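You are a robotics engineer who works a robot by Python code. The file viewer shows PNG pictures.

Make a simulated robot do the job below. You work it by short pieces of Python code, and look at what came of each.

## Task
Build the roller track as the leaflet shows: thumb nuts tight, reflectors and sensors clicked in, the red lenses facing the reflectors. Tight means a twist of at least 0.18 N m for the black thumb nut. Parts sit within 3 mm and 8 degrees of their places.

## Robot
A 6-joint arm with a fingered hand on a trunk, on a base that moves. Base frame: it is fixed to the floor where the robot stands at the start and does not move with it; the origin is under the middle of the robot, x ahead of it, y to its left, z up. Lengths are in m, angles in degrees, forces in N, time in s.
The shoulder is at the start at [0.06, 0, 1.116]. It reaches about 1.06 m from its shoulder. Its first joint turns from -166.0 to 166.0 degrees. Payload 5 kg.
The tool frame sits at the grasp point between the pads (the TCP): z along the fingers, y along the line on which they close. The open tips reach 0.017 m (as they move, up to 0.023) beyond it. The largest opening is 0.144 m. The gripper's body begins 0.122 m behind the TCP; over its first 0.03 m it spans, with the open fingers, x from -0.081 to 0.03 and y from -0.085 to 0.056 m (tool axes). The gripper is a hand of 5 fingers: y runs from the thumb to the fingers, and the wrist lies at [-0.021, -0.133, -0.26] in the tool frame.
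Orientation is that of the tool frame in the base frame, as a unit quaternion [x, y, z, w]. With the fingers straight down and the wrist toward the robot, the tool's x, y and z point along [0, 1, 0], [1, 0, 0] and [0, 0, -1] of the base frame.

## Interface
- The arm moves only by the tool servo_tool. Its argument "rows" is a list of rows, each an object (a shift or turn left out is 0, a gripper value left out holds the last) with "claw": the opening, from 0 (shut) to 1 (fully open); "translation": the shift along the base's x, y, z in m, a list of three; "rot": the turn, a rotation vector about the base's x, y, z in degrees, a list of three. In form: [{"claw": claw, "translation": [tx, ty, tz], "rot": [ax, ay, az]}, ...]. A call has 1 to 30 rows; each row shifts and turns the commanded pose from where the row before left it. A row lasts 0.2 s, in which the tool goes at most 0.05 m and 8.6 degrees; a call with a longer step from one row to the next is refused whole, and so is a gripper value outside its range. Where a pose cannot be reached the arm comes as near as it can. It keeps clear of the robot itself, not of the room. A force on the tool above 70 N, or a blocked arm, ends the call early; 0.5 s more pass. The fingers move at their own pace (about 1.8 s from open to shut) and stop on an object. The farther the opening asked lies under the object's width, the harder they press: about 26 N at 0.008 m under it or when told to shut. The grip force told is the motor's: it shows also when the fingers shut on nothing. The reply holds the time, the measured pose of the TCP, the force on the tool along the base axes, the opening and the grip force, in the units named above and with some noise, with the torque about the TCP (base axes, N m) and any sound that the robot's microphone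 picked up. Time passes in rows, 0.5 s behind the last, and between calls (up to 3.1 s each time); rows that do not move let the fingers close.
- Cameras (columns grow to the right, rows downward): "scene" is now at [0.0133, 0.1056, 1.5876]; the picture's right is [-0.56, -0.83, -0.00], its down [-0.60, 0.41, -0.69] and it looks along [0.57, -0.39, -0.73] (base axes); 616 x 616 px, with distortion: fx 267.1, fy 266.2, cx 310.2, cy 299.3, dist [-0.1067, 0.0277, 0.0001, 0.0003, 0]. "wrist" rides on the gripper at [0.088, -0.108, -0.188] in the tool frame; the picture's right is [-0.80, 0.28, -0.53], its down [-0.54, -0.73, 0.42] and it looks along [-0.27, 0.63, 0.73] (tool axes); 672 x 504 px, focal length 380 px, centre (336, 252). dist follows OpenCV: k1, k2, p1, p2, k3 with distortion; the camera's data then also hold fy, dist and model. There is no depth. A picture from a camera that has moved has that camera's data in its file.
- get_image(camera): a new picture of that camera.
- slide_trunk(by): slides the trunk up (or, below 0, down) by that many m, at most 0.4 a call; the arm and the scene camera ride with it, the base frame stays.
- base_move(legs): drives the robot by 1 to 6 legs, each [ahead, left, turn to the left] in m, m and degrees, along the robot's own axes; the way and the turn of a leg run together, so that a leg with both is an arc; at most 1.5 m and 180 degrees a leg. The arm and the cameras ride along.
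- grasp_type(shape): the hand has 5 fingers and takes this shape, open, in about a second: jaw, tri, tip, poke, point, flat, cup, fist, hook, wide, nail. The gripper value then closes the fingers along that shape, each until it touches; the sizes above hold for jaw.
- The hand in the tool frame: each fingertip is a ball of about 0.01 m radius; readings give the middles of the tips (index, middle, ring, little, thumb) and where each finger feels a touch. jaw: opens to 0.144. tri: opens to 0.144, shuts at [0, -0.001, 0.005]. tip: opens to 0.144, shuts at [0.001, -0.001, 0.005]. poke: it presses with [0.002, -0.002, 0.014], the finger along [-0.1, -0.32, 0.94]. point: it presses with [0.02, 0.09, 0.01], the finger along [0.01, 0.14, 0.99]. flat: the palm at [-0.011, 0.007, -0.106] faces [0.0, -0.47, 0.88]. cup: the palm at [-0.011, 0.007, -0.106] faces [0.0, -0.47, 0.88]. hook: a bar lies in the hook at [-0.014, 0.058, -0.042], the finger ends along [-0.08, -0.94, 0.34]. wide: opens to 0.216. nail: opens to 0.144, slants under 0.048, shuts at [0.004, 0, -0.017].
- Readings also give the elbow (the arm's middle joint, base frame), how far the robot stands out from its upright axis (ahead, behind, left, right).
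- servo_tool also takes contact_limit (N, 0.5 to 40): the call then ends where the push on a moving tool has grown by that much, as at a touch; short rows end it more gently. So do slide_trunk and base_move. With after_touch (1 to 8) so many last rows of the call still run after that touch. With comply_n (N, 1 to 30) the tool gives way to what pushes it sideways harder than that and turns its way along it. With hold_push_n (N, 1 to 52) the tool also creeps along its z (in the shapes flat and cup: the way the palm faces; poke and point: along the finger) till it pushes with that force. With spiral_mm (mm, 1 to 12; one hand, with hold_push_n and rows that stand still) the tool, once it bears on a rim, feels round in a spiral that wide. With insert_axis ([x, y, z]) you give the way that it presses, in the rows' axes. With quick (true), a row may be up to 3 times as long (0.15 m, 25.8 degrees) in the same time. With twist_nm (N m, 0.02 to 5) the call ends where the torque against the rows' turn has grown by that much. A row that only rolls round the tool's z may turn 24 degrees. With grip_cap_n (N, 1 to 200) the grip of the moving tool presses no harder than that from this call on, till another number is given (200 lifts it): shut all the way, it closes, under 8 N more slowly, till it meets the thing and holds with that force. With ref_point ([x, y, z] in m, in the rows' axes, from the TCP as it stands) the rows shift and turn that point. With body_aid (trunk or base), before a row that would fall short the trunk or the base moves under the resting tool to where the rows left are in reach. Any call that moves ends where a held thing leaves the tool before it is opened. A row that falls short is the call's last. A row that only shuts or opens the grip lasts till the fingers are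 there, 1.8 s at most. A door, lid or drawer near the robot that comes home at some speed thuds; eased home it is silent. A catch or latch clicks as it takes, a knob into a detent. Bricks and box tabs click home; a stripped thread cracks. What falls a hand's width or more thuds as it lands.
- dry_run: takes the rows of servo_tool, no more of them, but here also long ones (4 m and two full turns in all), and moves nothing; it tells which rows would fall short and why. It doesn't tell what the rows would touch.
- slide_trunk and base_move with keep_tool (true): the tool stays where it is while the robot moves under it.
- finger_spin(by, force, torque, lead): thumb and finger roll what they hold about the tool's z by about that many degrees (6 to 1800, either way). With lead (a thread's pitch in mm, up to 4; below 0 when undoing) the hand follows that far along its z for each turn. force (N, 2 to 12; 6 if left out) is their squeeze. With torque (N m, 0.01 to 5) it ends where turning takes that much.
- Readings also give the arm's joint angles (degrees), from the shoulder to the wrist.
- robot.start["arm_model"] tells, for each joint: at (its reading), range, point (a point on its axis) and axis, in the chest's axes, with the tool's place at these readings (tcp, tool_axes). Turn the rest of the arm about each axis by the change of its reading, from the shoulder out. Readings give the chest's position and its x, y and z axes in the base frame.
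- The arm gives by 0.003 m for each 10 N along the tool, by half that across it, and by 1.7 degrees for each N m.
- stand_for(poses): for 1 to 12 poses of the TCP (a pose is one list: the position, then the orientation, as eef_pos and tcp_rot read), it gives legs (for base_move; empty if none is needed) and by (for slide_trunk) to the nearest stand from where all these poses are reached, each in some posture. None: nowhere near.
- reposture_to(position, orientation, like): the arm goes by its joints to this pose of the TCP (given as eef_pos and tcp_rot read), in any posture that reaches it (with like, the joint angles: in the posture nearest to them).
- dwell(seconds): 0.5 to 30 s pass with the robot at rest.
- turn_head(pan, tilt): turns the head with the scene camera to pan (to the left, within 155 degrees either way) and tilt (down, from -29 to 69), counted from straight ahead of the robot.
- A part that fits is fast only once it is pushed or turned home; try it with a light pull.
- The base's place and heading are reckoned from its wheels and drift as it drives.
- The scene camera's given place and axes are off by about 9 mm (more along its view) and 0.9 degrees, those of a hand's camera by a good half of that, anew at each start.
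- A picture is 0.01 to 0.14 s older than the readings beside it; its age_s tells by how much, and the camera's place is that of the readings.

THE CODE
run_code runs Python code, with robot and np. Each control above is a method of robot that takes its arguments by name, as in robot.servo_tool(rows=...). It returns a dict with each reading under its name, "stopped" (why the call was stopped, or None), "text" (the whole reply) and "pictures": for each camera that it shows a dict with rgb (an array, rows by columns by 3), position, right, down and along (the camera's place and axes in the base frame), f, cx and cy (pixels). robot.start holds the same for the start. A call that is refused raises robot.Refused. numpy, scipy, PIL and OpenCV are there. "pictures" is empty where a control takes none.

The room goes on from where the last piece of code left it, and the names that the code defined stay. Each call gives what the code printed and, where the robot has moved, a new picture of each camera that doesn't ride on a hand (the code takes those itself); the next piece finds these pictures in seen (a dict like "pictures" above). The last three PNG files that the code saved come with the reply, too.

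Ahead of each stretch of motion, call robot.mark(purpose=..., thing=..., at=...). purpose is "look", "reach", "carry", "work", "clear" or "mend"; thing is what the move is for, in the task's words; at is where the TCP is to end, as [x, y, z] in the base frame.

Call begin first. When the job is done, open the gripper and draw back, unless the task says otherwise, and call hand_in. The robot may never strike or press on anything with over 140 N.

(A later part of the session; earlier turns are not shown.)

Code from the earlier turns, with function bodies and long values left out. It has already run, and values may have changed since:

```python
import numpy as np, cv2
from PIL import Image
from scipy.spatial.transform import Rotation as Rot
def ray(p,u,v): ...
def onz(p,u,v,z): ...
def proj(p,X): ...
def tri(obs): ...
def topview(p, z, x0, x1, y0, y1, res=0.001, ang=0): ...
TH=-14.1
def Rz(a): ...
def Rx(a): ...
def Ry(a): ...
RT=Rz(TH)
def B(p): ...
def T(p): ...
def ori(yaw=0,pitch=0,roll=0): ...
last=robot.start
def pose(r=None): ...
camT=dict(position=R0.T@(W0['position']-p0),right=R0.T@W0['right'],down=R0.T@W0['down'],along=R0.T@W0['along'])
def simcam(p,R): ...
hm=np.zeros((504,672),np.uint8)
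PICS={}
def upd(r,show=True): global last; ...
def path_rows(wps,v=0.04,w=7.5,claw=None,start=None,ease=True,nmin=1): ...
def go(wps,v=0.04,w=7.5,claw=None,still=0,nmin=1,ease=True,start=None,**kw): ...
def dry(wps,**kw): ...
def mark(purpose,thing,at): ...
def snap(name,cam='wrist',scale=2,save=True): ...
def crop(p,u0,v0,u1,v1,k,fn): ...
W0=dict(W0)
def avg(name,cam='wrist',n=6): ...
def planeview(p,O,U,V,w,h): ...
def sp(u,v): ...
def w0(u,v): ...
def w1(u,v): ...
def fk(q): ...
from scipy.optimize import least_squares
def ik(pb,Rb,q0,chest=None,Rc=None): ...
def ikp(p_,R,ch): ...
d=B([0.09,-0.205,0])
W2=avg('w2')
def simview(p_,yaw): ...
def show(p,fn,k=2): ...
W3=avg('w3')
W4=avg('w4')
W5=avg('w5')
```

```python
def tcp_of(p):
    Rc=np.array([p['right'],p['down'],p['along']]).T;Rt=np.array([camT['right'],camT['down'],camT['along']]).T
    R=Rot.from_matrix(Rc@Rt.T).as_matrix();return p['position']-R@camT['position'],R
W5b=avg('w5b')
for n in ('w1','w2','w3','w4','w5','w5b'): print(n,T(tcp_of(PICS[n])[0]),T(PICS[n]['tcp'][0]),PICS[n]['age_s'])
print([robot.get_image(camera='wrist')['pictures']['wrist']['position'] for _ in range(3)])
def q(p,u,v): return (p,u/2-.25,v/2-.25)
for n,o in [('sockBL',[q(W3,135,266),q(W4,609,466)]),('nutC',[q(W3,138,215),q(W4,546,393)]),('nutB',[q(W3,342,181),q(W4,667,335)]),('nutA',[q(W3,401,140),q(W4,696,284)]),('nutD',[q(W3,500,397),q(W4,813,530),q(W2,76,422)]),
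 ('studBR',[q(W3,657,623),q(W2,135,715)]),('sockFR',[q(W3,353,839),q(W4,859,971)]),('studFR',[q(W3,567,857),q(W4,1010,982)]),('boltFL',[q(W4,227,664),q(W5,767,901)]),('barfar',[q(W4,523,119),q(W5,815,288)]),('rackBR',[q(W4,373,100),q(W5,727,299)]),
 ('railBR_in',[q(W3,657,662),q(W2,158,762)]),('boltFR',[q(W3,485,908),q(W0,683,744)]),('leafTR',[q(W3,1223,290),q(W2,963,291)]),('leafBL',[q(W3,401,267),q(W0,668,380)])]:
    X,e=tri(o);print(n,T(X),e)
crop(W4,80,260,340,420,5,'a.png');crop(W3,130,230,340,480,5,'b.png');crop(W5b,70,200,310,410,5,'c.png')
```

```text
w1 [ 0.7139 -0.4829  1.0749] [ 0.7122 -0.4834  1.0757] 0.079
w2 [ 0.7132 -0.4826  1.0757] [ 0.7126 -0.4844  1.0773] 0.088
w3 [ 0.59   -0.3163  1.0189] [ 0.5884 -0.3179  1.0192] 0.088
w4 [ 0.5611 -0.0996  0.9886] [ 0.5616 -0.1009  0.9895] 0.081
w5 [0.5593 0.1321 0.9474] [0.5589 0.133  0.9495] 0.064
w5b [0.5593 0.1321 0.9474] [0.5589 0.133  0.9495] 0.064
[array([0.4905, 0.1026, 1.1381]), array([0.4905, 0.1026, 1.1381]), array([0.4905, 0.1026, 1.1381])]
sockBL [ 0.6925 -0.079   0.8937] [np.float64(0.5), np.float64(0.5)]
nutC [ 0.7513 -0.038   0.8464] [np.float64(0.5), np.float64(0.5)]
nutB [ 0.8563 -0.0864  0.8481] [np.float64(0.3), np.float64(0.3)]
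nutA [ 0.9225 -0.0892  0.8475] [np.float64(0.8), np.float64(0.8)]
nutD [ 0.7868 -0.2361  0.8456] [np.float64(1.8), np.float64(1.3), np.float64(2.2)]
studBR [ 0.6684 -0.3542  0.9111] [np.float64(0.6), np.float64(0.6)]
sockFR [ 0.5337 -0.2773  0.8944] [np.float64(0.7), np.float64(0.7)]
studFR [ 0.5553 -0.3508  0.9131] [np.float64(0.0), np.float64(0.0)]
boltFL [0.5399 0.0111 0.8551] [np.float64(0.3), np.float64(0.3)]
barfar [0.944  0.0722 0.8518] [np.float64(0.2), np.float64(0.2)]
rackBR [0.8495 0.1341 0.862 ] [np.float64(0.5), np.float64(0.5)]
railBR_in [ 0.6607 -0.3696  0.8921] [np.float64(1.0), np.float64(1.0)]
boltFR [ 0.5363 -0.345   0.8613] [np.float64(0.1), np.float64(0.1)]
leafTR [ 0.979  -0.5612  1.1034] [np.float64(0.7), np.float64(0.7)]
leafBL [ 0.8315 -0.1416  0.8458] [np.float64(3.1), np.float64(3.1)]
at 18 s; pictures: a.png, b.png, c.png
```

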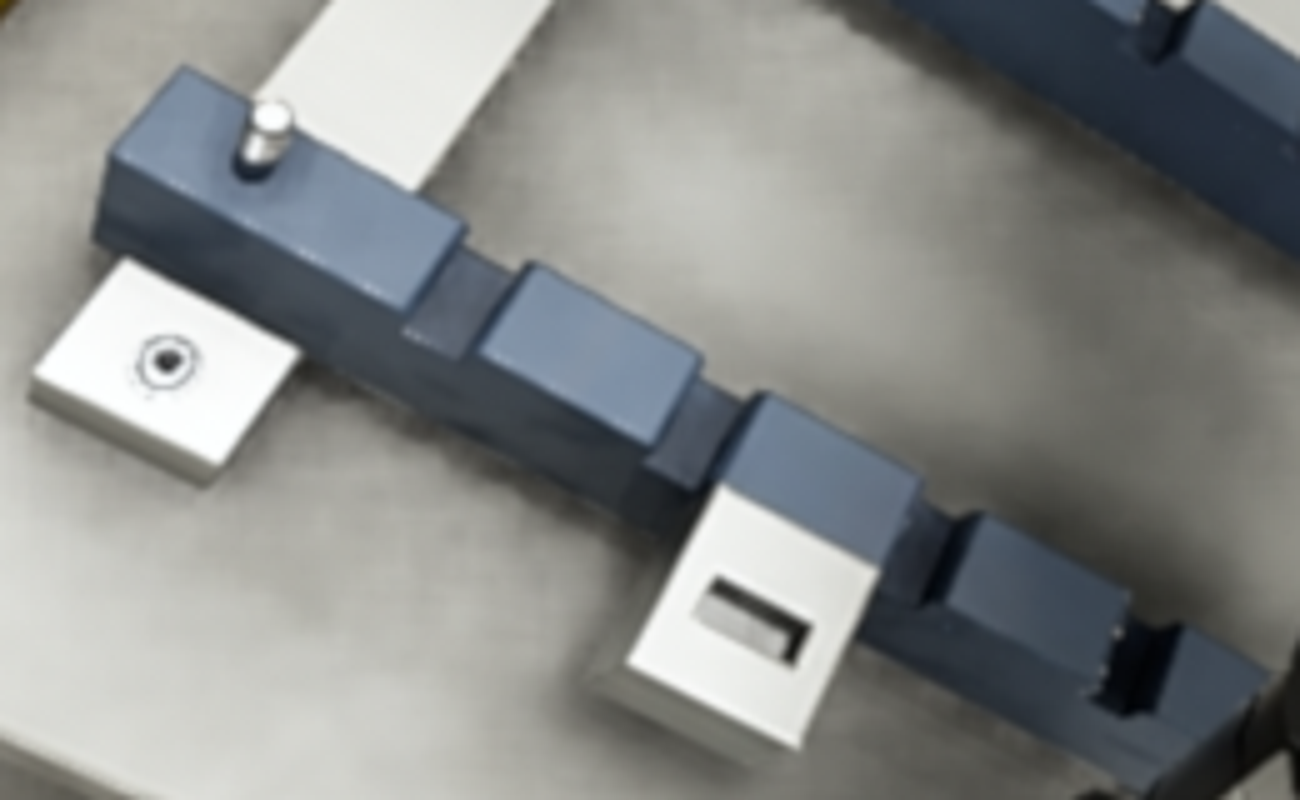

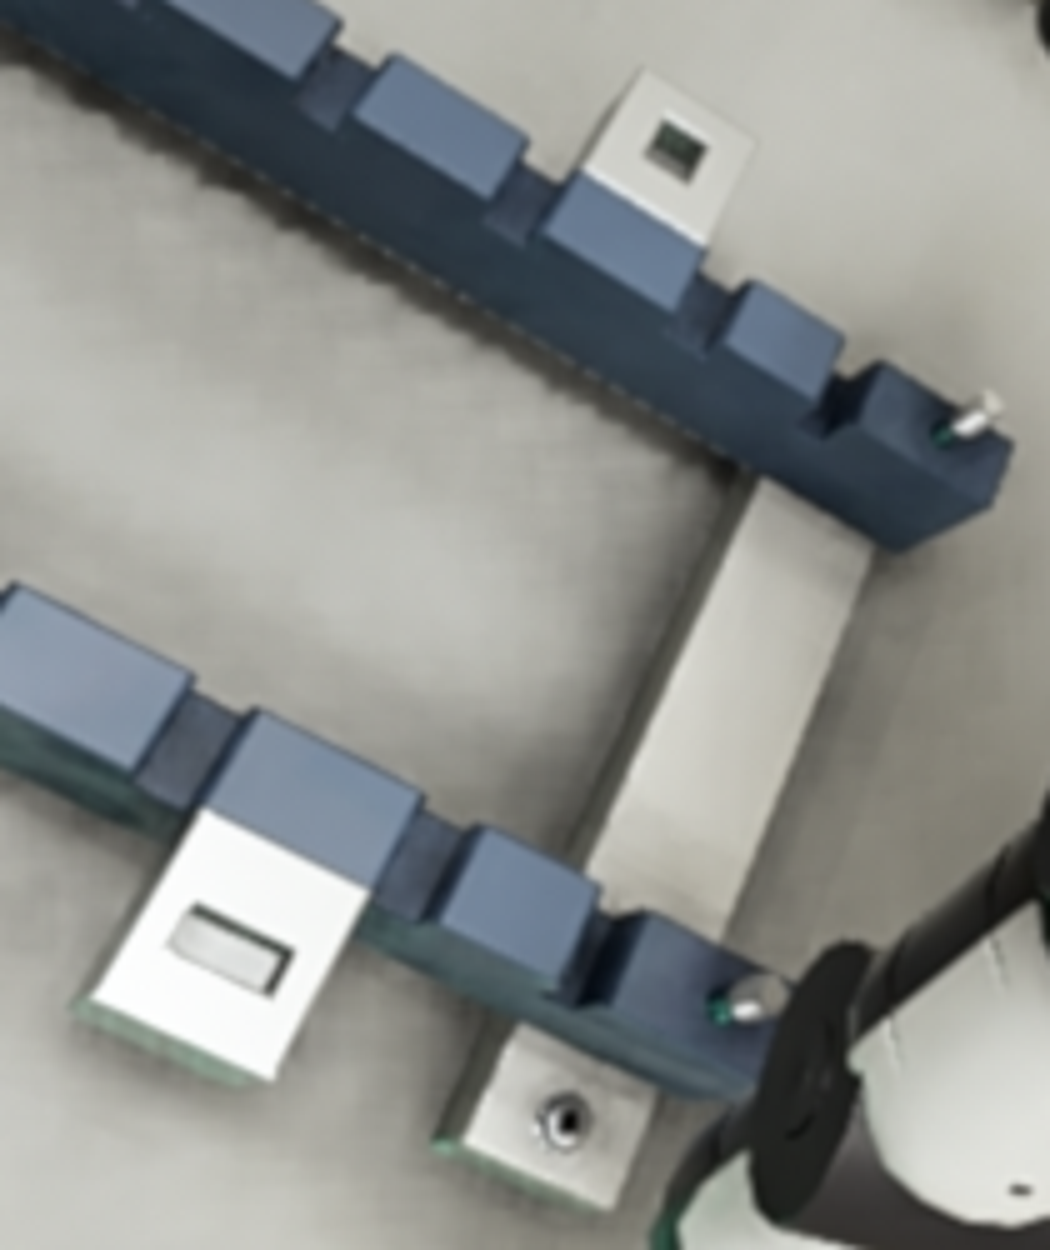

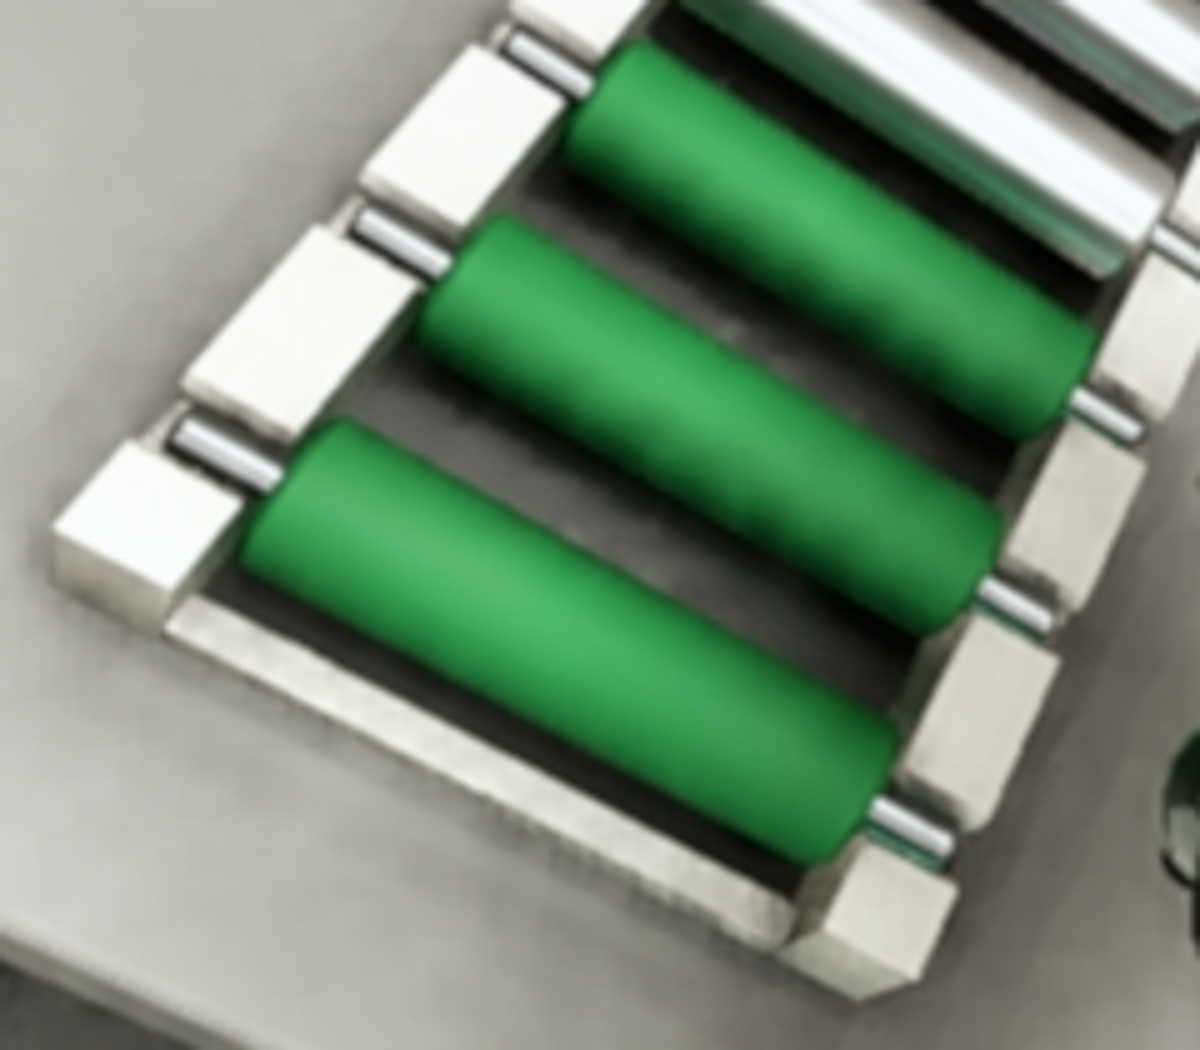

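```python
camT['position']=np.array([0.088,-0.108,-0.189])
def tv(p,z,x0,x1,y0,y1,res=0.0004,grid=0.02):
    im=topview(p,z,x0,x1,y0,y1,res,TH).copy()
    for x in np.arange(np.ceil(x0/grid)*grid,x1,grid):
        r=int(round((x1-x)/res));cv2.line(im,(0,r),(8,r),(255,0,0),1);cv2.putText(im,f'{x:.2f}',(10,r+4),0,0.4,(255,0,0),1)
    for y in np.arange(np.ceil(y0/grid)*grid,y1,grid):
        c=int(round((y1-y)/res));cv2.line(im,(c,0),(c,8),(255,0,0),1);cv2.putText(im,f'{y:.2f}',(c-16,20),0,0.35,(255,0,0),1)
    return im
Image.fromarray(np.vstack([tv(W3,0.893,0.50,0.72,-0.40,0.08),tv(W4,0.893,0.50,0.72,-0.40,0.08)])).save('a.png')
Image.fromarray(np.hstack([tv(W5,0.862,0.50,0.88,0.06,0.30),tv(W4,0.862,0.50,0.88,0.06,0.30)])).save('b.png')
```

```text
at 18 s; pictures: a.png, b.png
```

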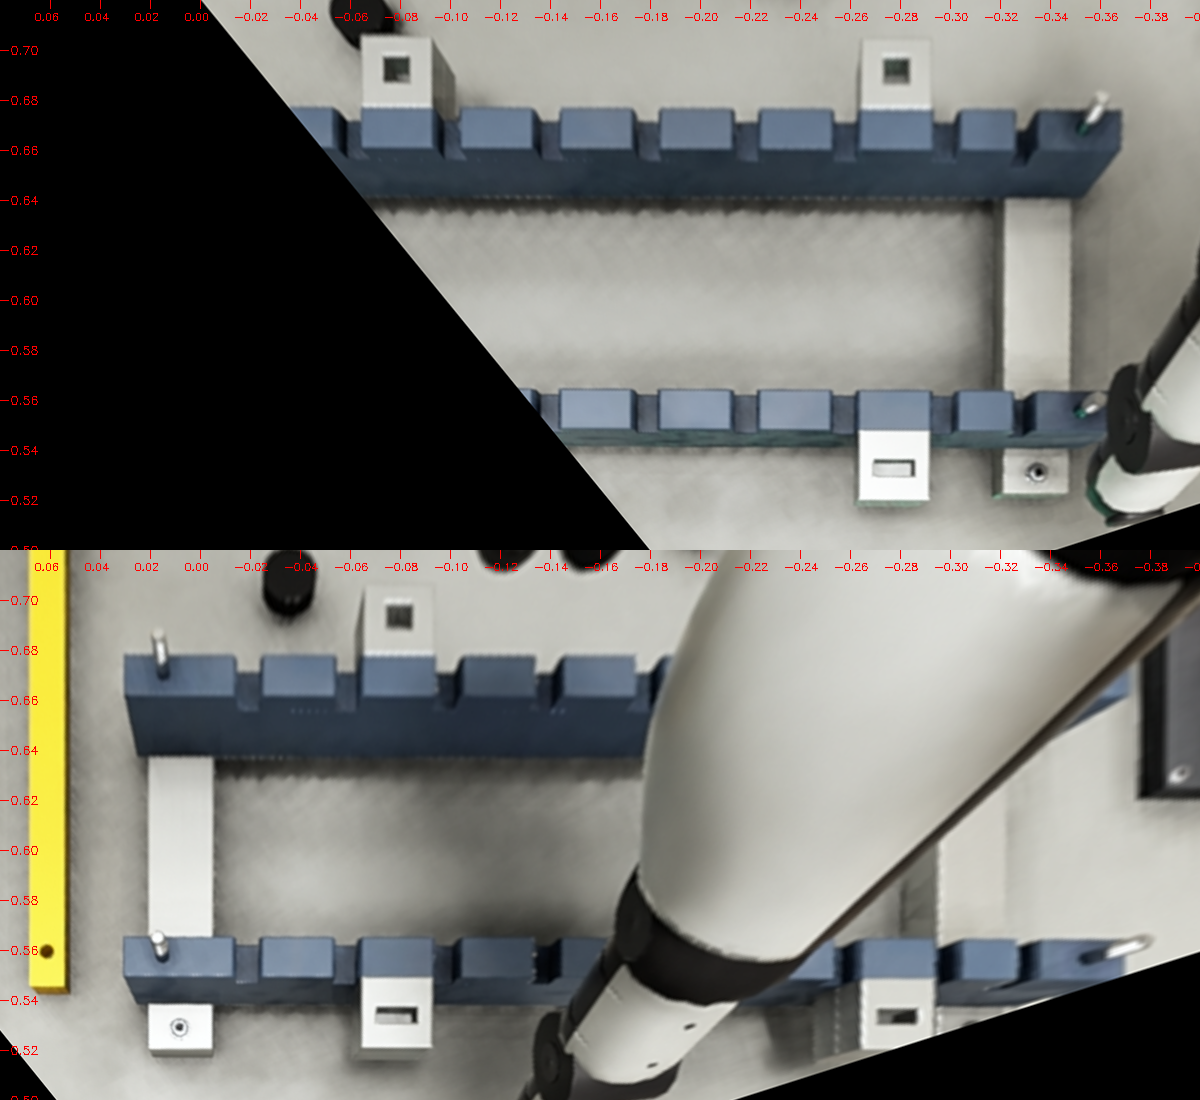

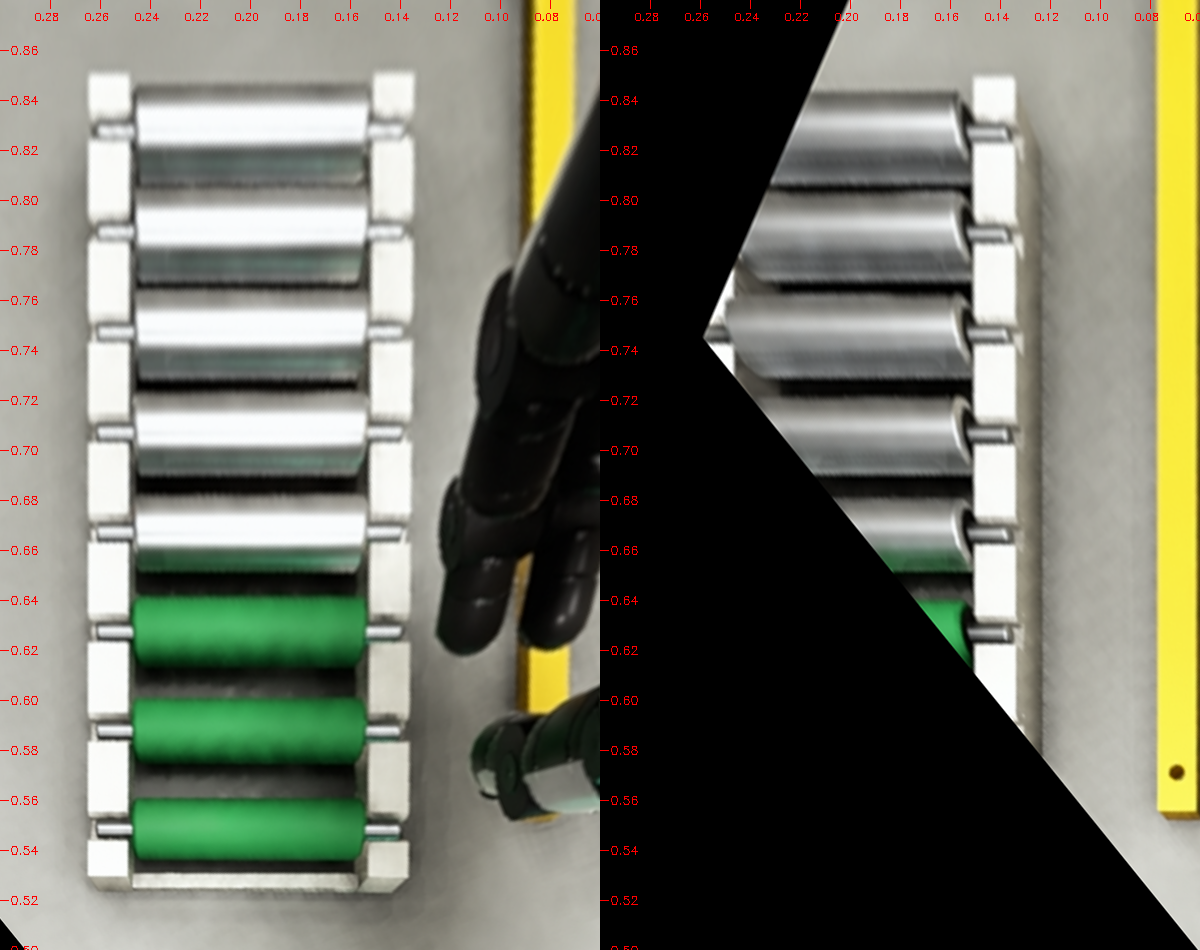

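```python
def toolcam(c=None):
    c=c or camT
    return dict(position=c['position'],right=c['right'],down=c['down'],along=c['along'],f=379.7,cx=336.,cy=252.)
def sphere_outline(c,X,r):
    d=X-c['position'];D=np.linalg.norm(d);d/=D;a=np.cross(d,[0.3,0.2,1]);a/=np.linalg.norm(a);b=np.cross(d,a)
    t=np.linspace(0,2*np.pi,60);rr=r*np.sqrt(1-(r/D)**2)
    return proj(c,X-d*r*r/D+rr*(np.outer(np.cos(t),a)+np.outer(np.sin(t),b)))
def zoom(p,u0,v0,u1,v1,k,lines=(),pts=(),gamma=1.0):
    im=p['rgb'][max(v0,0):v1,max(u0,0):u1].astype(np.float32)/255
    im=(np.clip(cv2.resize(im,None,fx=k,fy=k,interpolation=cv2.INTER_CUBIC),0,1)**gamma*255).astype(np.uint8).copy()
    f=lambda uv:((np.array(uv)-[max(u0,0),max(v0,0)]+.5)*k-.5)
    for L in lines:
        col=(255,0,0)
        if isinstance(L,tuple): L,col=L
        cv2.polylines(im,[(f(L)*16).astype(np.int32)],False,col,1,cv2.LINE_AA,4)
    for P in pts:
        col=(255,255,0)
        if isinstance(P,tuple): P,col=P
        for x in np.atleast_2d(P): cv2.circle(im,tuple((f(x)*16).astype(int).tolist()),24,col,-1,cv2.LINE_AA,4)
    return im
def save(im,fn='a.png'): Image.fromarray(im).save(fn)
tc=toolcam()
tipsO=np.array([[0.0124,0.0809,0.0052],[-0.0119,0.0818,0.0059],[-0.0002,-0.0835,0.004]])
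tipsC=np.array(last['fingertips'])[[0,1,4]]
a=zoom(W3,325,205,405,275,8,[sphere_outline(tc,x,0.009) for x in tipsO],gamma=.5)
b=zoom(W3,245,434,325,504,8,[sphere_outline(tc,x,0.01) for x in tipsO],gamma=.5)
save(np.hstack([a,b]),'a.png')
save(zoom(W5b,285,250,405,410,7,[sphere_outline(tc,x,0.009) for x in tipsC],gamma=.5),'b.png')
```

```text
at 18 s; pictures: a.png, b.png
```

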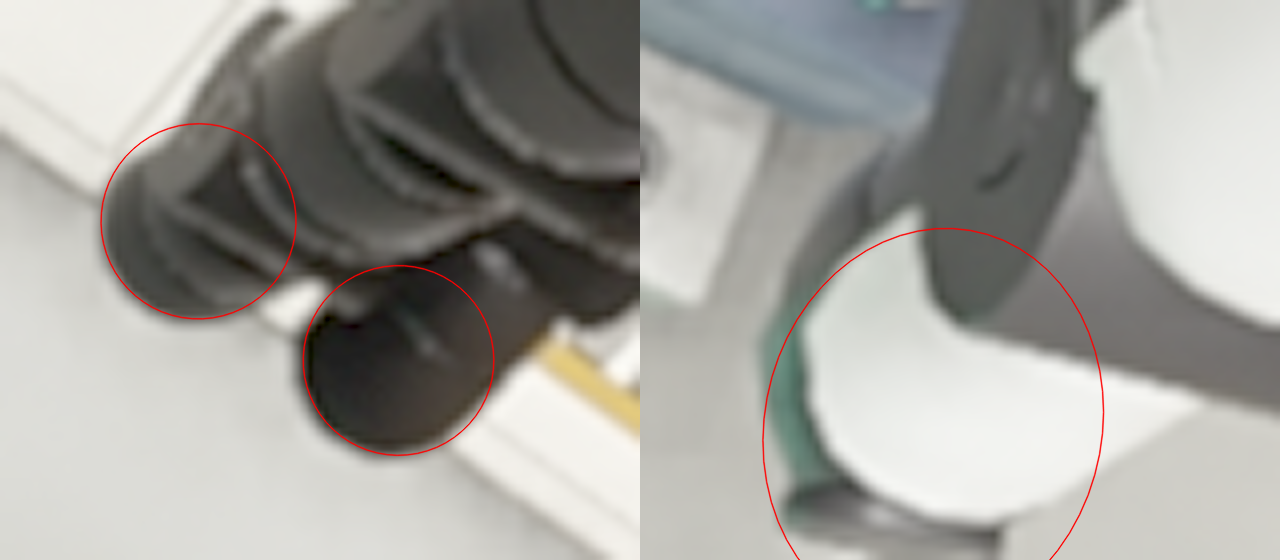

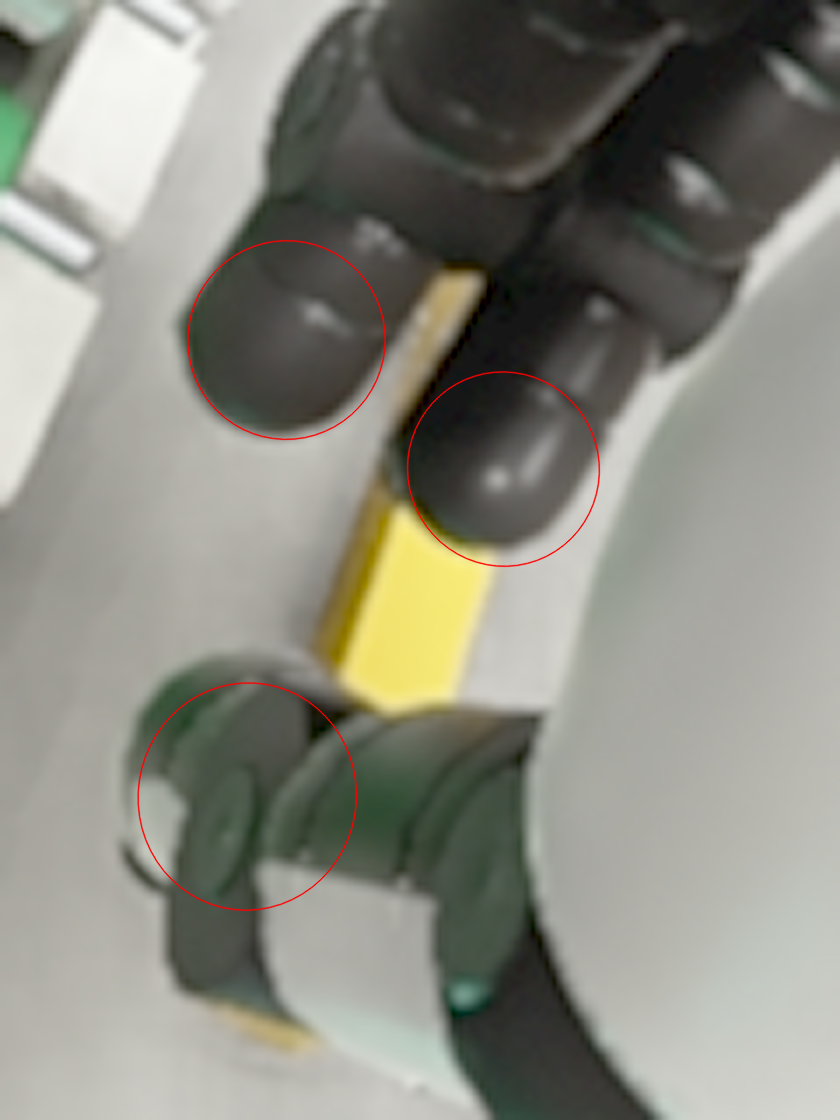

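```python
from scipy.ndimage import map_coordinates, gaussian_filter
PAR=dict(fx=0.613,fy=-0.170,fz=0.893,fa=-0.1,a=0.048,b=0.064,L=0.2,n1=0.151,pitch=0.04,n9=-0.160,wn=0.0058,s1=0.091,s2=-0.109,sw=0.014,so=0.092,
  hx=0.078,hbx=0.005,hby=0.005,hfx=0.003,hfy=0.0083,cz=-0.04,cy=0.18,cw=0.015,cx=0.092,
  rx=0.548,ry=0.199,rz=0.862,ra=0.0,rwn=0.0055,re=0.021,rr=0.0112,raz=-0.004,
  d0=0.,d1=0.,d2=0.,t0=0.,t1=0.,t2=0.,df=0.)
def F2T(P,X): return np.array(X,float)@Rz(P['fa']).T+[P['fx'],P['fy'],P['fz']]
def R2T(P,X): return np.array(X,float)@Rz(P['ra']).T+[P['rx'],P['ry'],P['rz']]
def notches(P): return [P['n1']-P['pitch']*k for k in range(8)]+[P['n9']]
def frame_segs(P):
    S=[];N=notches(P);ed=[P['L']]+[e for n in N for e in (n+P['wn'],n-P['wn'])]+[-P['L']]
    for s in (-1,1):
        for k in range(10):
            y0,y1=ed[2*k],ed[2*k+1];a,b=s*P['a'],s*P['b']
            S+=[((a,y0,0),(a,y1,0)),((b,y0,0),(b,y1,0)),((a,y0,0),(b,y0,0)),((a,y1,0),(b,y1,0))]
        for y in (P['s1'],P['s2']):
            b,o,w=s*P['b'],s*P['so'],P['sw'];S+=[((b,y+w,0),(o,y+w,0)),((b,y-w,0),(o,y-w,0)),((o,y+w,0),(o,y-w,0))]
            hx,hy=(P['hbx'],P['hby']) if s>0 else (P['hfx'],P['hfy']);c=s*P['hx']
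            C=[(c-hx,y-hy,0),(c+hx,y-hy,0),(c+hx,y+hy,0),(c-hx,y+hy,0)];S+=[(C[i],C[(i+1)%4]) for i in range(4)]
        y=s*P['cy'];z=P['cz']
        for e in (-1,1):
            S+=[((-P['cx'],y+e*P['cw'],z),(P['cx'],y+e*P['cw'],z)),((e*P['cx'],y-P['cw'],z),(e*P['cx'],y+P['cw'],z))]
        for e in (-1,1):
            S+=[((s*P['a'],e*P['cy']-P['cw'],z),(s*P['a'],e*P['cy']+P['cw'],z)),((s*P['b'],e*P['cy']-P['cw'],z),(s*P['b'],e*P['cy']+P['cw'],z))]
    return F2T(P,S)
def rack_segs(P):
    S=[];ed=[-P['re']]+[e for k in range(8) for e in (k*P['pitch']-P['rwn'],k*P['pitch']+P['rwn'])]+[7*P['pitch']+P['re']]
    for s in (-1,1):
        for k in range(9):
            x0,x1=ed[2*k],ed[2*k+1];a,b=s*P['a'],s*P['b']
            S+=[((x0,a,0),(x1,a,0)),((x0,b,0),(x1,b,0)),((x0,a,0),(x0,b,0)),((x1,a,0),(x1,b,0))]
    return R2T(P,S)
def all_segs(P): return np.vstack([frame_segs(P),rack_segs(P)])
def occluders(P,rack=range(8),placed=(),extra=()):
    bx=[]
    def add(fn,lo,hi): A=fn(P,[lo,hi]);c=fn(P,(np.array(lo)+hi)/2);h=np.abs(np.array(hi)-lo)/2;bx.append((c-h,c+h))
    for s in (-1,1):
        add(F2T,(s*(P['a']+.001),-P['L']+.001,P['cz']+.001),(s*(P['b']-.001),P['L']-.001,-.001))
        for e in (-1,1): add(F2T,(s*.056-.004,e*.185-.004,-.002),(s*.056+.004,e*.185+.004,.02))
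        for y in (P['s1'],P['s2']): add(F2T,(s*P['b'],y-P['sw']+.001,-.025),(s*(P['so']-.001),y+P['sw']-.001,-.001))
    for k in rack: add(R2T,(k*.04-.011,-.046,-.01),(k*.04+.011,.046,.007))
    for k in placed: n=notches(P)[k];add(F2T,(-.046,n-.011,-.012),(.046,n+.011,.007))
    return bx+[(np.array(a),np.array(b)) for a,b in extra]
def visible(o,X,bx):
    d=X-o;ok=np.ones(len(X),bool)
    for lo,hi in bx:
        with np.errstate(all='ignore'): t1=(lo-o)/d;t2=(hi-o)/d
        tn=np.minimum(t1,t2).max(1);tf=np.maximum(t1,t2).min(1);ok&=~((tn<tf)&(tn<0.998)&(tf>0))
    return ok
hm2=hm.copy();cv2.fillPoly(hm2,[np.array([(300,290),(325,245),(360,205),(440,160),(440,400),(330,420),(295,370)],np.int32)],1)
hmO=cv2.dilate(hm,np.ones((15,15),np.uint8));hmC=cv2.dilate(hm2,np.ones((15,15),np.uint8))
def cal(p,P=None,dv=None):
    """picture with calibrated camera pose"""
    P=P or PAR;Rc=Rot.from_matrix(np.array([p['right'],p['down'],p['along']]).T).as_matrix()
    pos=p['position']+Rc@np.array([P['t0'],P['t1'],P['t2']]);Rc=Rc@Rot.from_rotvec(np.radians([P['d0'],P['d1'],P['d2']])).as_matrix()
    if dv is not None: pos=pos+B(dv[:3]);Rc=Rot.from_rotvec(np.radians(B(dv[3:]))).as_matrix()@Rc
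    q_=dict(p);q_.update(position=pos,right=Rc[:,0],down=Rc[:,1],along=Rc[:,2],f=p['f']*(1+P['df']));return q_
def pT(c,X): return proj(c,np.array(X,float).reshape(-1,3)@RT.T)
def edge_search(img,uv,nr,rng,thr=6):
    ts=np.arange(-rng-1,rng+1.01,0.25);tg=np.stack([-nr[:,1],nr[:,0]],1)
    prof=0
    for o in (-.7,0,.7):
        Q=uv[:,None,:]+ts[None,:,None]*nr[:,None,:]+o*tg[:,None,:]
        prof=prof+np.stack([map_coordinates(img[...,c],[Q[...,1],Q[...,0]],order=3,mode='nearest',prefilter=False) for c in range(3)],-1)/3
    g=np.linalg.norm(prof[:,4:]-prof[:,:-4],axis=2)/np.sqrt(3);tm=ts[2:-2]
    k=g.argmax(1);ok=(k>0)&(k<g.shape[1]-1);k=np.clip(k,1,g.shape[1]-2);i=np.arange(len(k))
    a,b,c=g[i,k-1],g[i,k],g[i,k+1];off=tm[k]+0.25*0.5*(a-c)/np.minimum(a-2*b+c,-1e-6)
    return uv+off[:,None]*nr,ok&(b>thr),b
def measure(p,c,S,mask,bx,rng,step=0.003,thr=6):
    si=[];tt=[]
    for i,(a,b) in enumerate(S):
        L=np.linalg.norm(b-a);n=max(1,min(int((L-.004)/step)+1,14))
        for t in (np.linspace(.0025/L,1-.0025/L,n) if n>1 else [.5]): si.append(i);tt.append(t)
    si=np.array(si);tt=np.array(tt);X=S[si,0]+tt[:,None]*(S[si,1]-S[si,0]);D=S[si,1]-S[si,0];D/=np.linalg.norm(D,axis=1)[:,None]
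    o=T(c['position']);ok=((X-o)@T(c['along'])>0.05)&visible(o,X,bx)
    uv=pT(c,X);tg=pT(c,X+D*1e-3)-uv;tg/=np.linalg.norm(tg,axis=1)[:,None]+1e-12;nr=np.stack([-tg[:,1],tg[:,0]],1)
    H,Wd=p['rgb'].shape[:2]
    ok&=(uv[:,0]>5)&(uv[:,0]<Wd-6)&(uv[:,1]>5)&(uv[:,1]<H-6);ui=np.clip(uv.astype(int),0,[Wd-1,H-1]);ok&=mask[ui[:,1],ui[:,0]]==0
    si,tt,uv,nr=si[ok],tt[ok],uv[ok],nr[ok]
    if not len(si): return None
    m,ok,g=edge_search(p['rgb'].astype(np.float32),uv,nr,rng,thr)
    return dict(si=si[ok],t=tt[ok],m=m[ok],n=nr[ok],g=g[ok])
def eres(c,S,M):
    X=S[M['si'],0]+M['t'][:,None]*(S[M['si'],1]-S[M['si'],0]);return ((pT(c,X)-M['m'])*M['n']).sum(1)
VIEWS={}   # name -> dict(mask,rack,placed,extra,dv,sig)
def addview(n,mask=None,rack=range(8),placed=(),extra=(),sig=(0.0004,0.04)): VIEWS[n]=dict(mask=hmC if mask is None else mask,rack=list(rack),placed=list(placed),extra=list(extra),dv=np.zeros(6),sig=sig)
PRI=dict(d0=.5,d1=.5,d2=.5,t0=.003,t1=.003,t2=.005,df=.002)
def gfit(names,free,rngs=(3,2,1.5),verbose=True,wpx=1.2):
    for rng in rngs:
        S=all_segs(PAR);Ms={}
        for n in names:
            V=VIEWS[n];Ms[n]=measure(PICS[n],cal(PICS[n],PAR,V['dv']),S,V['mask'],occluders(PAR,V['rack'],V['placed'],V['extra']),rng)
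        sc=np.array([.1 if k in('fa','ra','d0','d1','d2') else .001 for k in free]+[.001,.001,.001,.1,.1,.1]*len(names))
        x0=np.r_[[PAR[k] for k in free],np.concatenate([VIEWS[n]['dv'] for n in names])]
        def f(x,split=False):
            P=dict(PAR);P.update(zip(free,x));S=all_segs(P);out=[];pr=[]
            for i,n in enumerate(names):
                dv=x[len(free)+6*i:len(free)+6*i+6];r=eres(cal(PICS[n],P,dv),S,Ms[n])
                out.append(r if split else np.sign(r)*np.sqrt(2*.35**2*np.log1p((r/.35)**2/2))/wpx);s_=VIEWS[n]['sig'];pr+=list(dv[:3]/s_[0])+list(dv[3:]/s_[1])
            if split: return out
            return np.r_[np.concatenate(out),pr,[P[k]/PRI[k] for k in PRI]]
        r=least_squares(f,x0,x_scale=sc,max_nfev=25);PAR.update(zip(free,r.x))
        for i,n in enumerate(names): VIEWS[n]['dv']=r.x[len(free)+6*i:len(free)+6*i+6].copy();VIEWS[n]['M']=Ms[n]
    if verbose:
        sd=np.sqrt(np.diag(np.linalg.pinv(r.jac.T@r.jac)))
        print(' '.join(f'{k}={PAR[k]:.4f}({s_:.4f})' for k,s_ in zip(free,sd)))
        for n,e in zip(names,f(r.x,True)): print(n,len(e),'med',np.median(np.abs(e)).round(2),'dv mm',(VIEWS[n]['dv'][:3]*1000).round(2),'deg',VIEWS[n]['dv'][3:].round(3))
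def ov(n,u0,v0,u1,v1,k,fn='a.png'):
    V=VIEWS[n];c=cal(PICS[n],PAR,V['dv']);S=all_segs(PAR);S=S[np.unique(V['M']['si'])]
    save(zoom(PICS[n],u0,v0,u1,v1,k,[pT(c,s) for s in S],[V['M']['m']]),fn)
addview('w0',hmO,sig=(0.003,0.2));addview('w2',hmO);addview('w3',hmO);addview('w4',hmO);addview('w5b')
NM=['w0','w2','w3','w4','w5b']
gfit(NM,['fx','fy','fz','fa','rx','ry','rz','ra','cz','d0','d1','d2'],(3,2))
DIM=['a','b','L','n1','pitch','n9','wn','s1','s2','sw','so','hx','hbx','hby','hfx','hfy','cz','cy','cw','cx','rwn','re']
POS=['fx','fy','fz','fa','rx','ry','rz','ra']
gfit(NM,POS+DIM+['d0','d1','d2','df'],(2,1.5))
ov('w4',60,150,380,430,4,'a.png');ov('w5b',60,60,380,420,4,'b.png')
```

```text
fx=0.6109(0.0005) fy=-0.1681(0.0005) fz=0.8922(0.0004) fa=-0.3729(0.0644) rx=0.5462(0.0006) ry=0.2013(0.0005) rz=0.8607(0.0006) ra=-0.3034(0.0780) cz=-0.0384(0.0004) d0=-0.2733(0.0841) d1=-0.3472(0.0733) d2=0.1047(0.0557)
w0 1022 med 0.24 dv mm [0.47 0.6  0.01] deg [-0.116  0.088 -0.056]
w2 74 med 0.48 dv mm [-0.04  0.24  0.1 ] deg [ 0.019  0.003 -0.001]
w3 485 med 0.21 dv mm [-0.09 -0.19  0.35] deg [-0.027 -0.007  0.025]
w4 620 med 0.29 dv mm [0.16 0.57 0.17] deg [0.018 0.003 0.016]
w5b 492 med 0.3 dv mm [-0.03 -0.63 -0.62] deg [-0.006 -0.001 -0.038]
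fx=0.6124(0.0006) fy=-0.1679(0.0005) fz=0.8908(0.0006) fa=-0.4050(0.0638) rx=0.5473(0.0007) ry=0.2015(0.0005) rz=0.8594(0.0007) ra=-0.3237(0.0783) a=0.0481(0.0001) b=0.0645(0.0001) L=0.2003(0.0003) n1=0.1500(0.0003) pitch=0.0400(0.0001) n9=-0.1615(0.0004) wn=0.0058(0.0001) s1=0.0901(0.0003) s2=-0.1102(0.0003) sw=0.0140(0.0001) so=0.0927(0.0002) hx=0.0794(0.0002) hbx=0.0049(0.0003) hby=0.0052(0.0003) hfx=0.0030(0.0002) hfy=0.0083(0.0005) cz=-0.0385(0.0004) cy=0.1799(0.0003) cw=0.0148(0.0002) cx=0.0947(0.0005) rwn=0.0044(0.0001) re=0.0218(0.0005) d0=-0.2261(0.0779) d1=-0.2736(0.0721) d2=0.1800(0.0560) df=0.0021(0.0017)
w0 1109 med 0.17 dv mm [-0.87  0.05  0.56] deg [-0.132  0.104 -0.022]
w2 75 med 0.41 dv mm [0.02 0.35 0.12] deg [ 0.027 -0.002  0.001]
w3 495 med 0.18 dv mm [-0.12 -0.65  0.19] deg [-0.055 -0.005 -0.002]
w4 651 med 0.18 dv mm [0.07 0.52 0.18] deg [0.004 0.011 0.018]
w5b 527 med 0.19 dv mm [ 0.04 -0.22 -0.5 ] deg [ 0.03  -0.009 -0.018]
at 18 s; pictures: a.png, b.png
```

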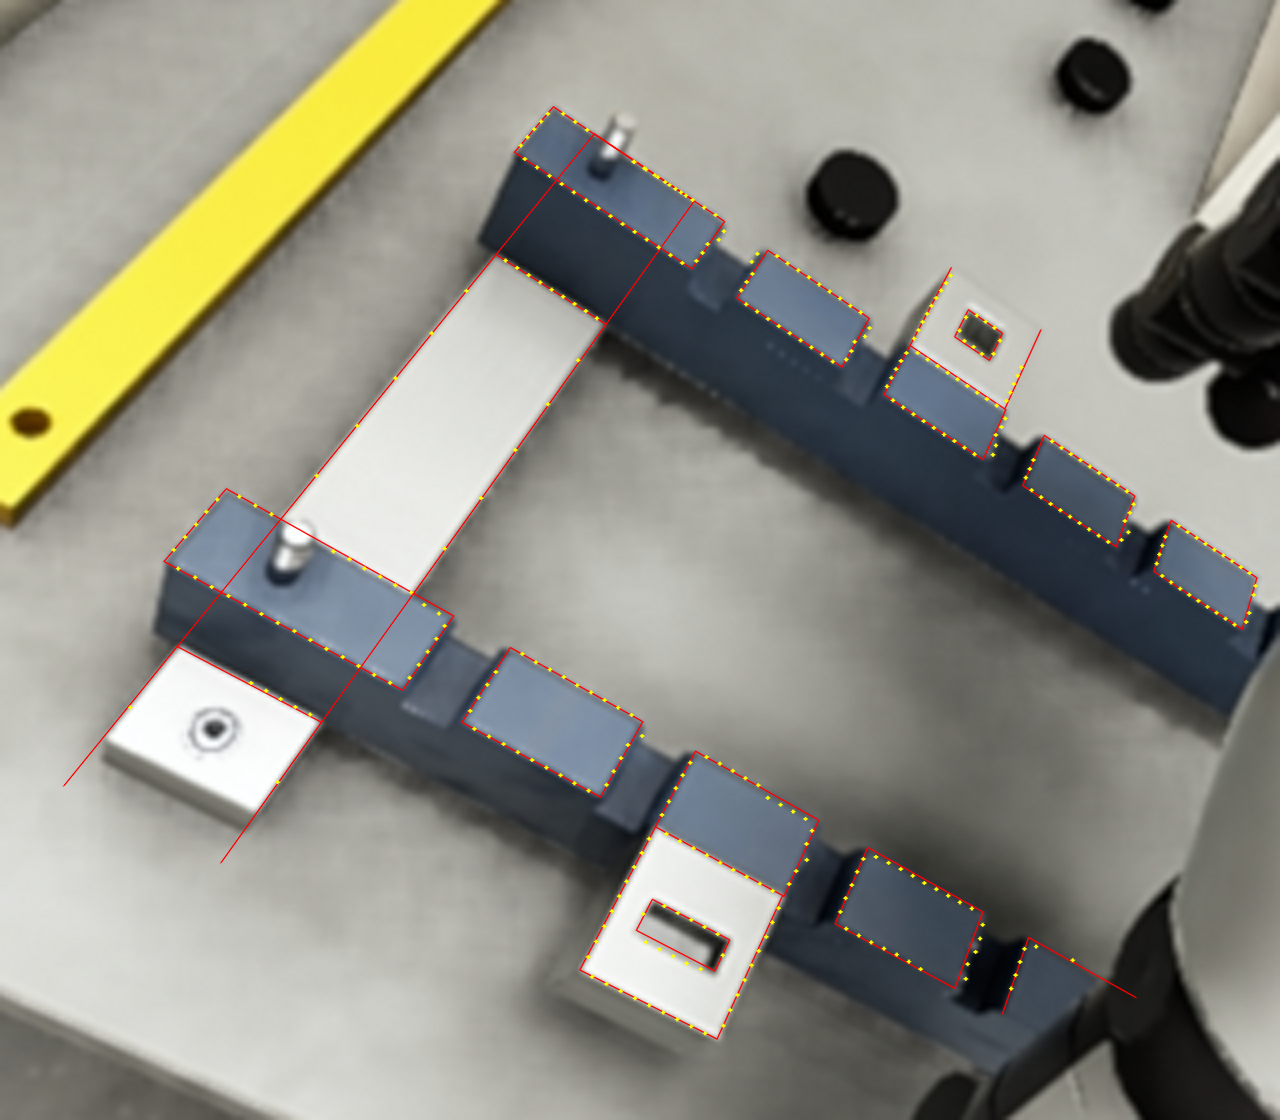

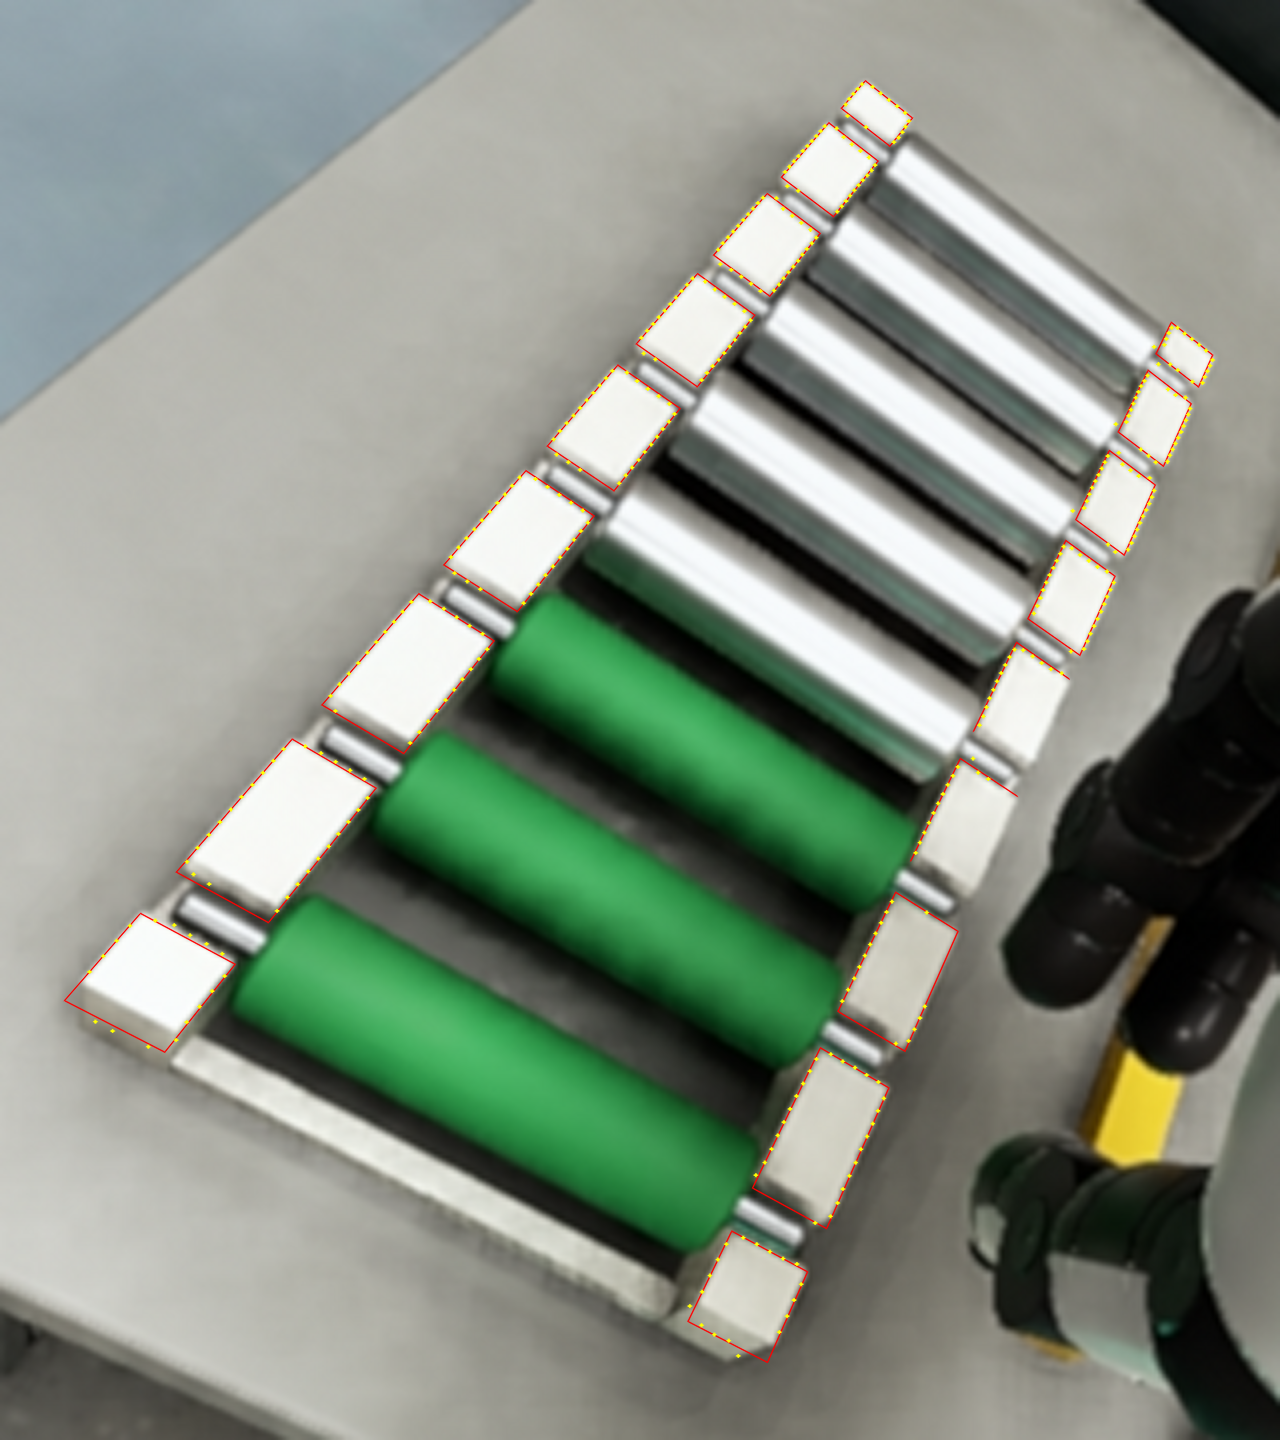

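```python
PAR.update(cx=0.086,re=0.020,a=0.048,b=0.0643,L=0.2,n1=0.15,pitch=0.04,s1=0.09,s2=-0.11,cy=0.18,cw=0.015,sw=0.014,rwn=0.005,df=0)
gfit(NM,POS+['cx','cz','d0','d1','d2'],(2,1.5))
def vc(n): return cal(PICS[n],PAR,VIEWS[n]['dv'] if n in VIEWS else None)
def cyl_sil(c,A,Bp,r):
    o=T(c['position']);d=(Bp-A)/np.linalg.norm(Bp-A);v=(o-A)-d*((o-A)@d);D=np.linalg.norm(v);v/=D;w=np.cross(d,v)
    out=[]
    for s in (-1,1):
        off=r*(r/D)*v+s*r*np.sqrt(1-(r/D)**2)*w;out.append((A+off,Bp+off))
    return np.array(out)
def fitsegs(fun,x0,views,rngs=(3,2,1.5),prior=None,thr=6,bx=(),scale=0.001):
    """fun(x,cam)->segments ; views: list of (name,mask)"""
    x=np.array(x0,float)
    for rng in rngs:
        Ms=[measure(PICS[n],vc(n),fun(x,vc(n)),mk,list(bx),rng,thr=thr) for n,mk in views]
        def f(x,raw=False):
            r=np.concatenate([eres(vc(n),fun(x,vc(n)),M) for (n,_),M in zip(views,Ms) if M is not None])
            if raw: return r
            r=np.sign(r)*np.sqrt(2*.35**2*np.log1p((r/.35)**2/2))
            return r if prior is None else np.r_[r,(x-x0)/np.array(prior)]
        rr=least_squares(f,x,x_scale=scale);x=rr.x
    e=f(x,True);return x,np.median(np.abs(e)),len(e),Ms
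nomask=np.zeros((504,672),np.uint8)
def greens(x,c):
    return np.vstack([cyl_sil(c,*R2T(PAR,[(k*.04+x[k],-.042,x[3]),(k*.04+x[k],.042,x[3])]),x[4]) for k in range(3)])
x,e,n,Ms=fitsegs(greens,[0,0,0,-.004,.0112],[('w5b',nomask),('w4',nomask),('w0',nomask)],prior=[.002,.002,.002,.003,.002]);print(x,e,n)
c=vc('w5b');L=[pT(c,s) for s in greens(x,c)]
for z,col in ((-.02,(0,0,255)),(-.014,(255,255,0))):
    L.append((pT(c,R2T(PAR,[(-.02,.064,z),(-.02,-.064,z)])),col))
save(zoom(PICS['w5b'],70,200,310,410,5,L),'a.png')
print(PAR['rx'],PAR['ry'],PAR['rz'])
```

```text
fx=0.6113(0.0005) fy=-0.1677(0.0004) fz=0.8915(0.0004) fa=-0.4146(0.0639) rx=0.5466(0.0005) ry=0.2013(0.0004) rz=0.8601(0.0005) ra=-0.3336(0.0759) cx=0.0843(0.0002) cz=-0.0391(0.0004) d0=-0.2941(0.0758) d1=-0.3080(0.0686) d2=0.1600(0.0544)
w0 1083 med 0.19 dv mm [-0.04  0.36  0.1 ] deg [-0.116  0.092 -0.027]
w2 86 med 0.65 dv mm [0.   0.46 0.17] deg [ 0.034 -0.002  0.003]
w3 509 med 0.18 dv mm [-0.14 -0.46  0.22] deg [-0.046 -0.002 -0.001]
w4 647 med 0.24 dv mm [0.05 0.46 0.25] deg [0.012 0.004 0.015]
w5b 532 med 0.24 dv mm [ 0.09 -0.47 -0.65] deg [ 0.005 -0.002 -0.017]
[ 0.0011  0.0004  0.0001 -0.0018  0.0117] 0.16721242288841925 134
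0.5465554027102377 0.20133982201022538 0.860076792701732
at 18 s; pictures: a.png
```

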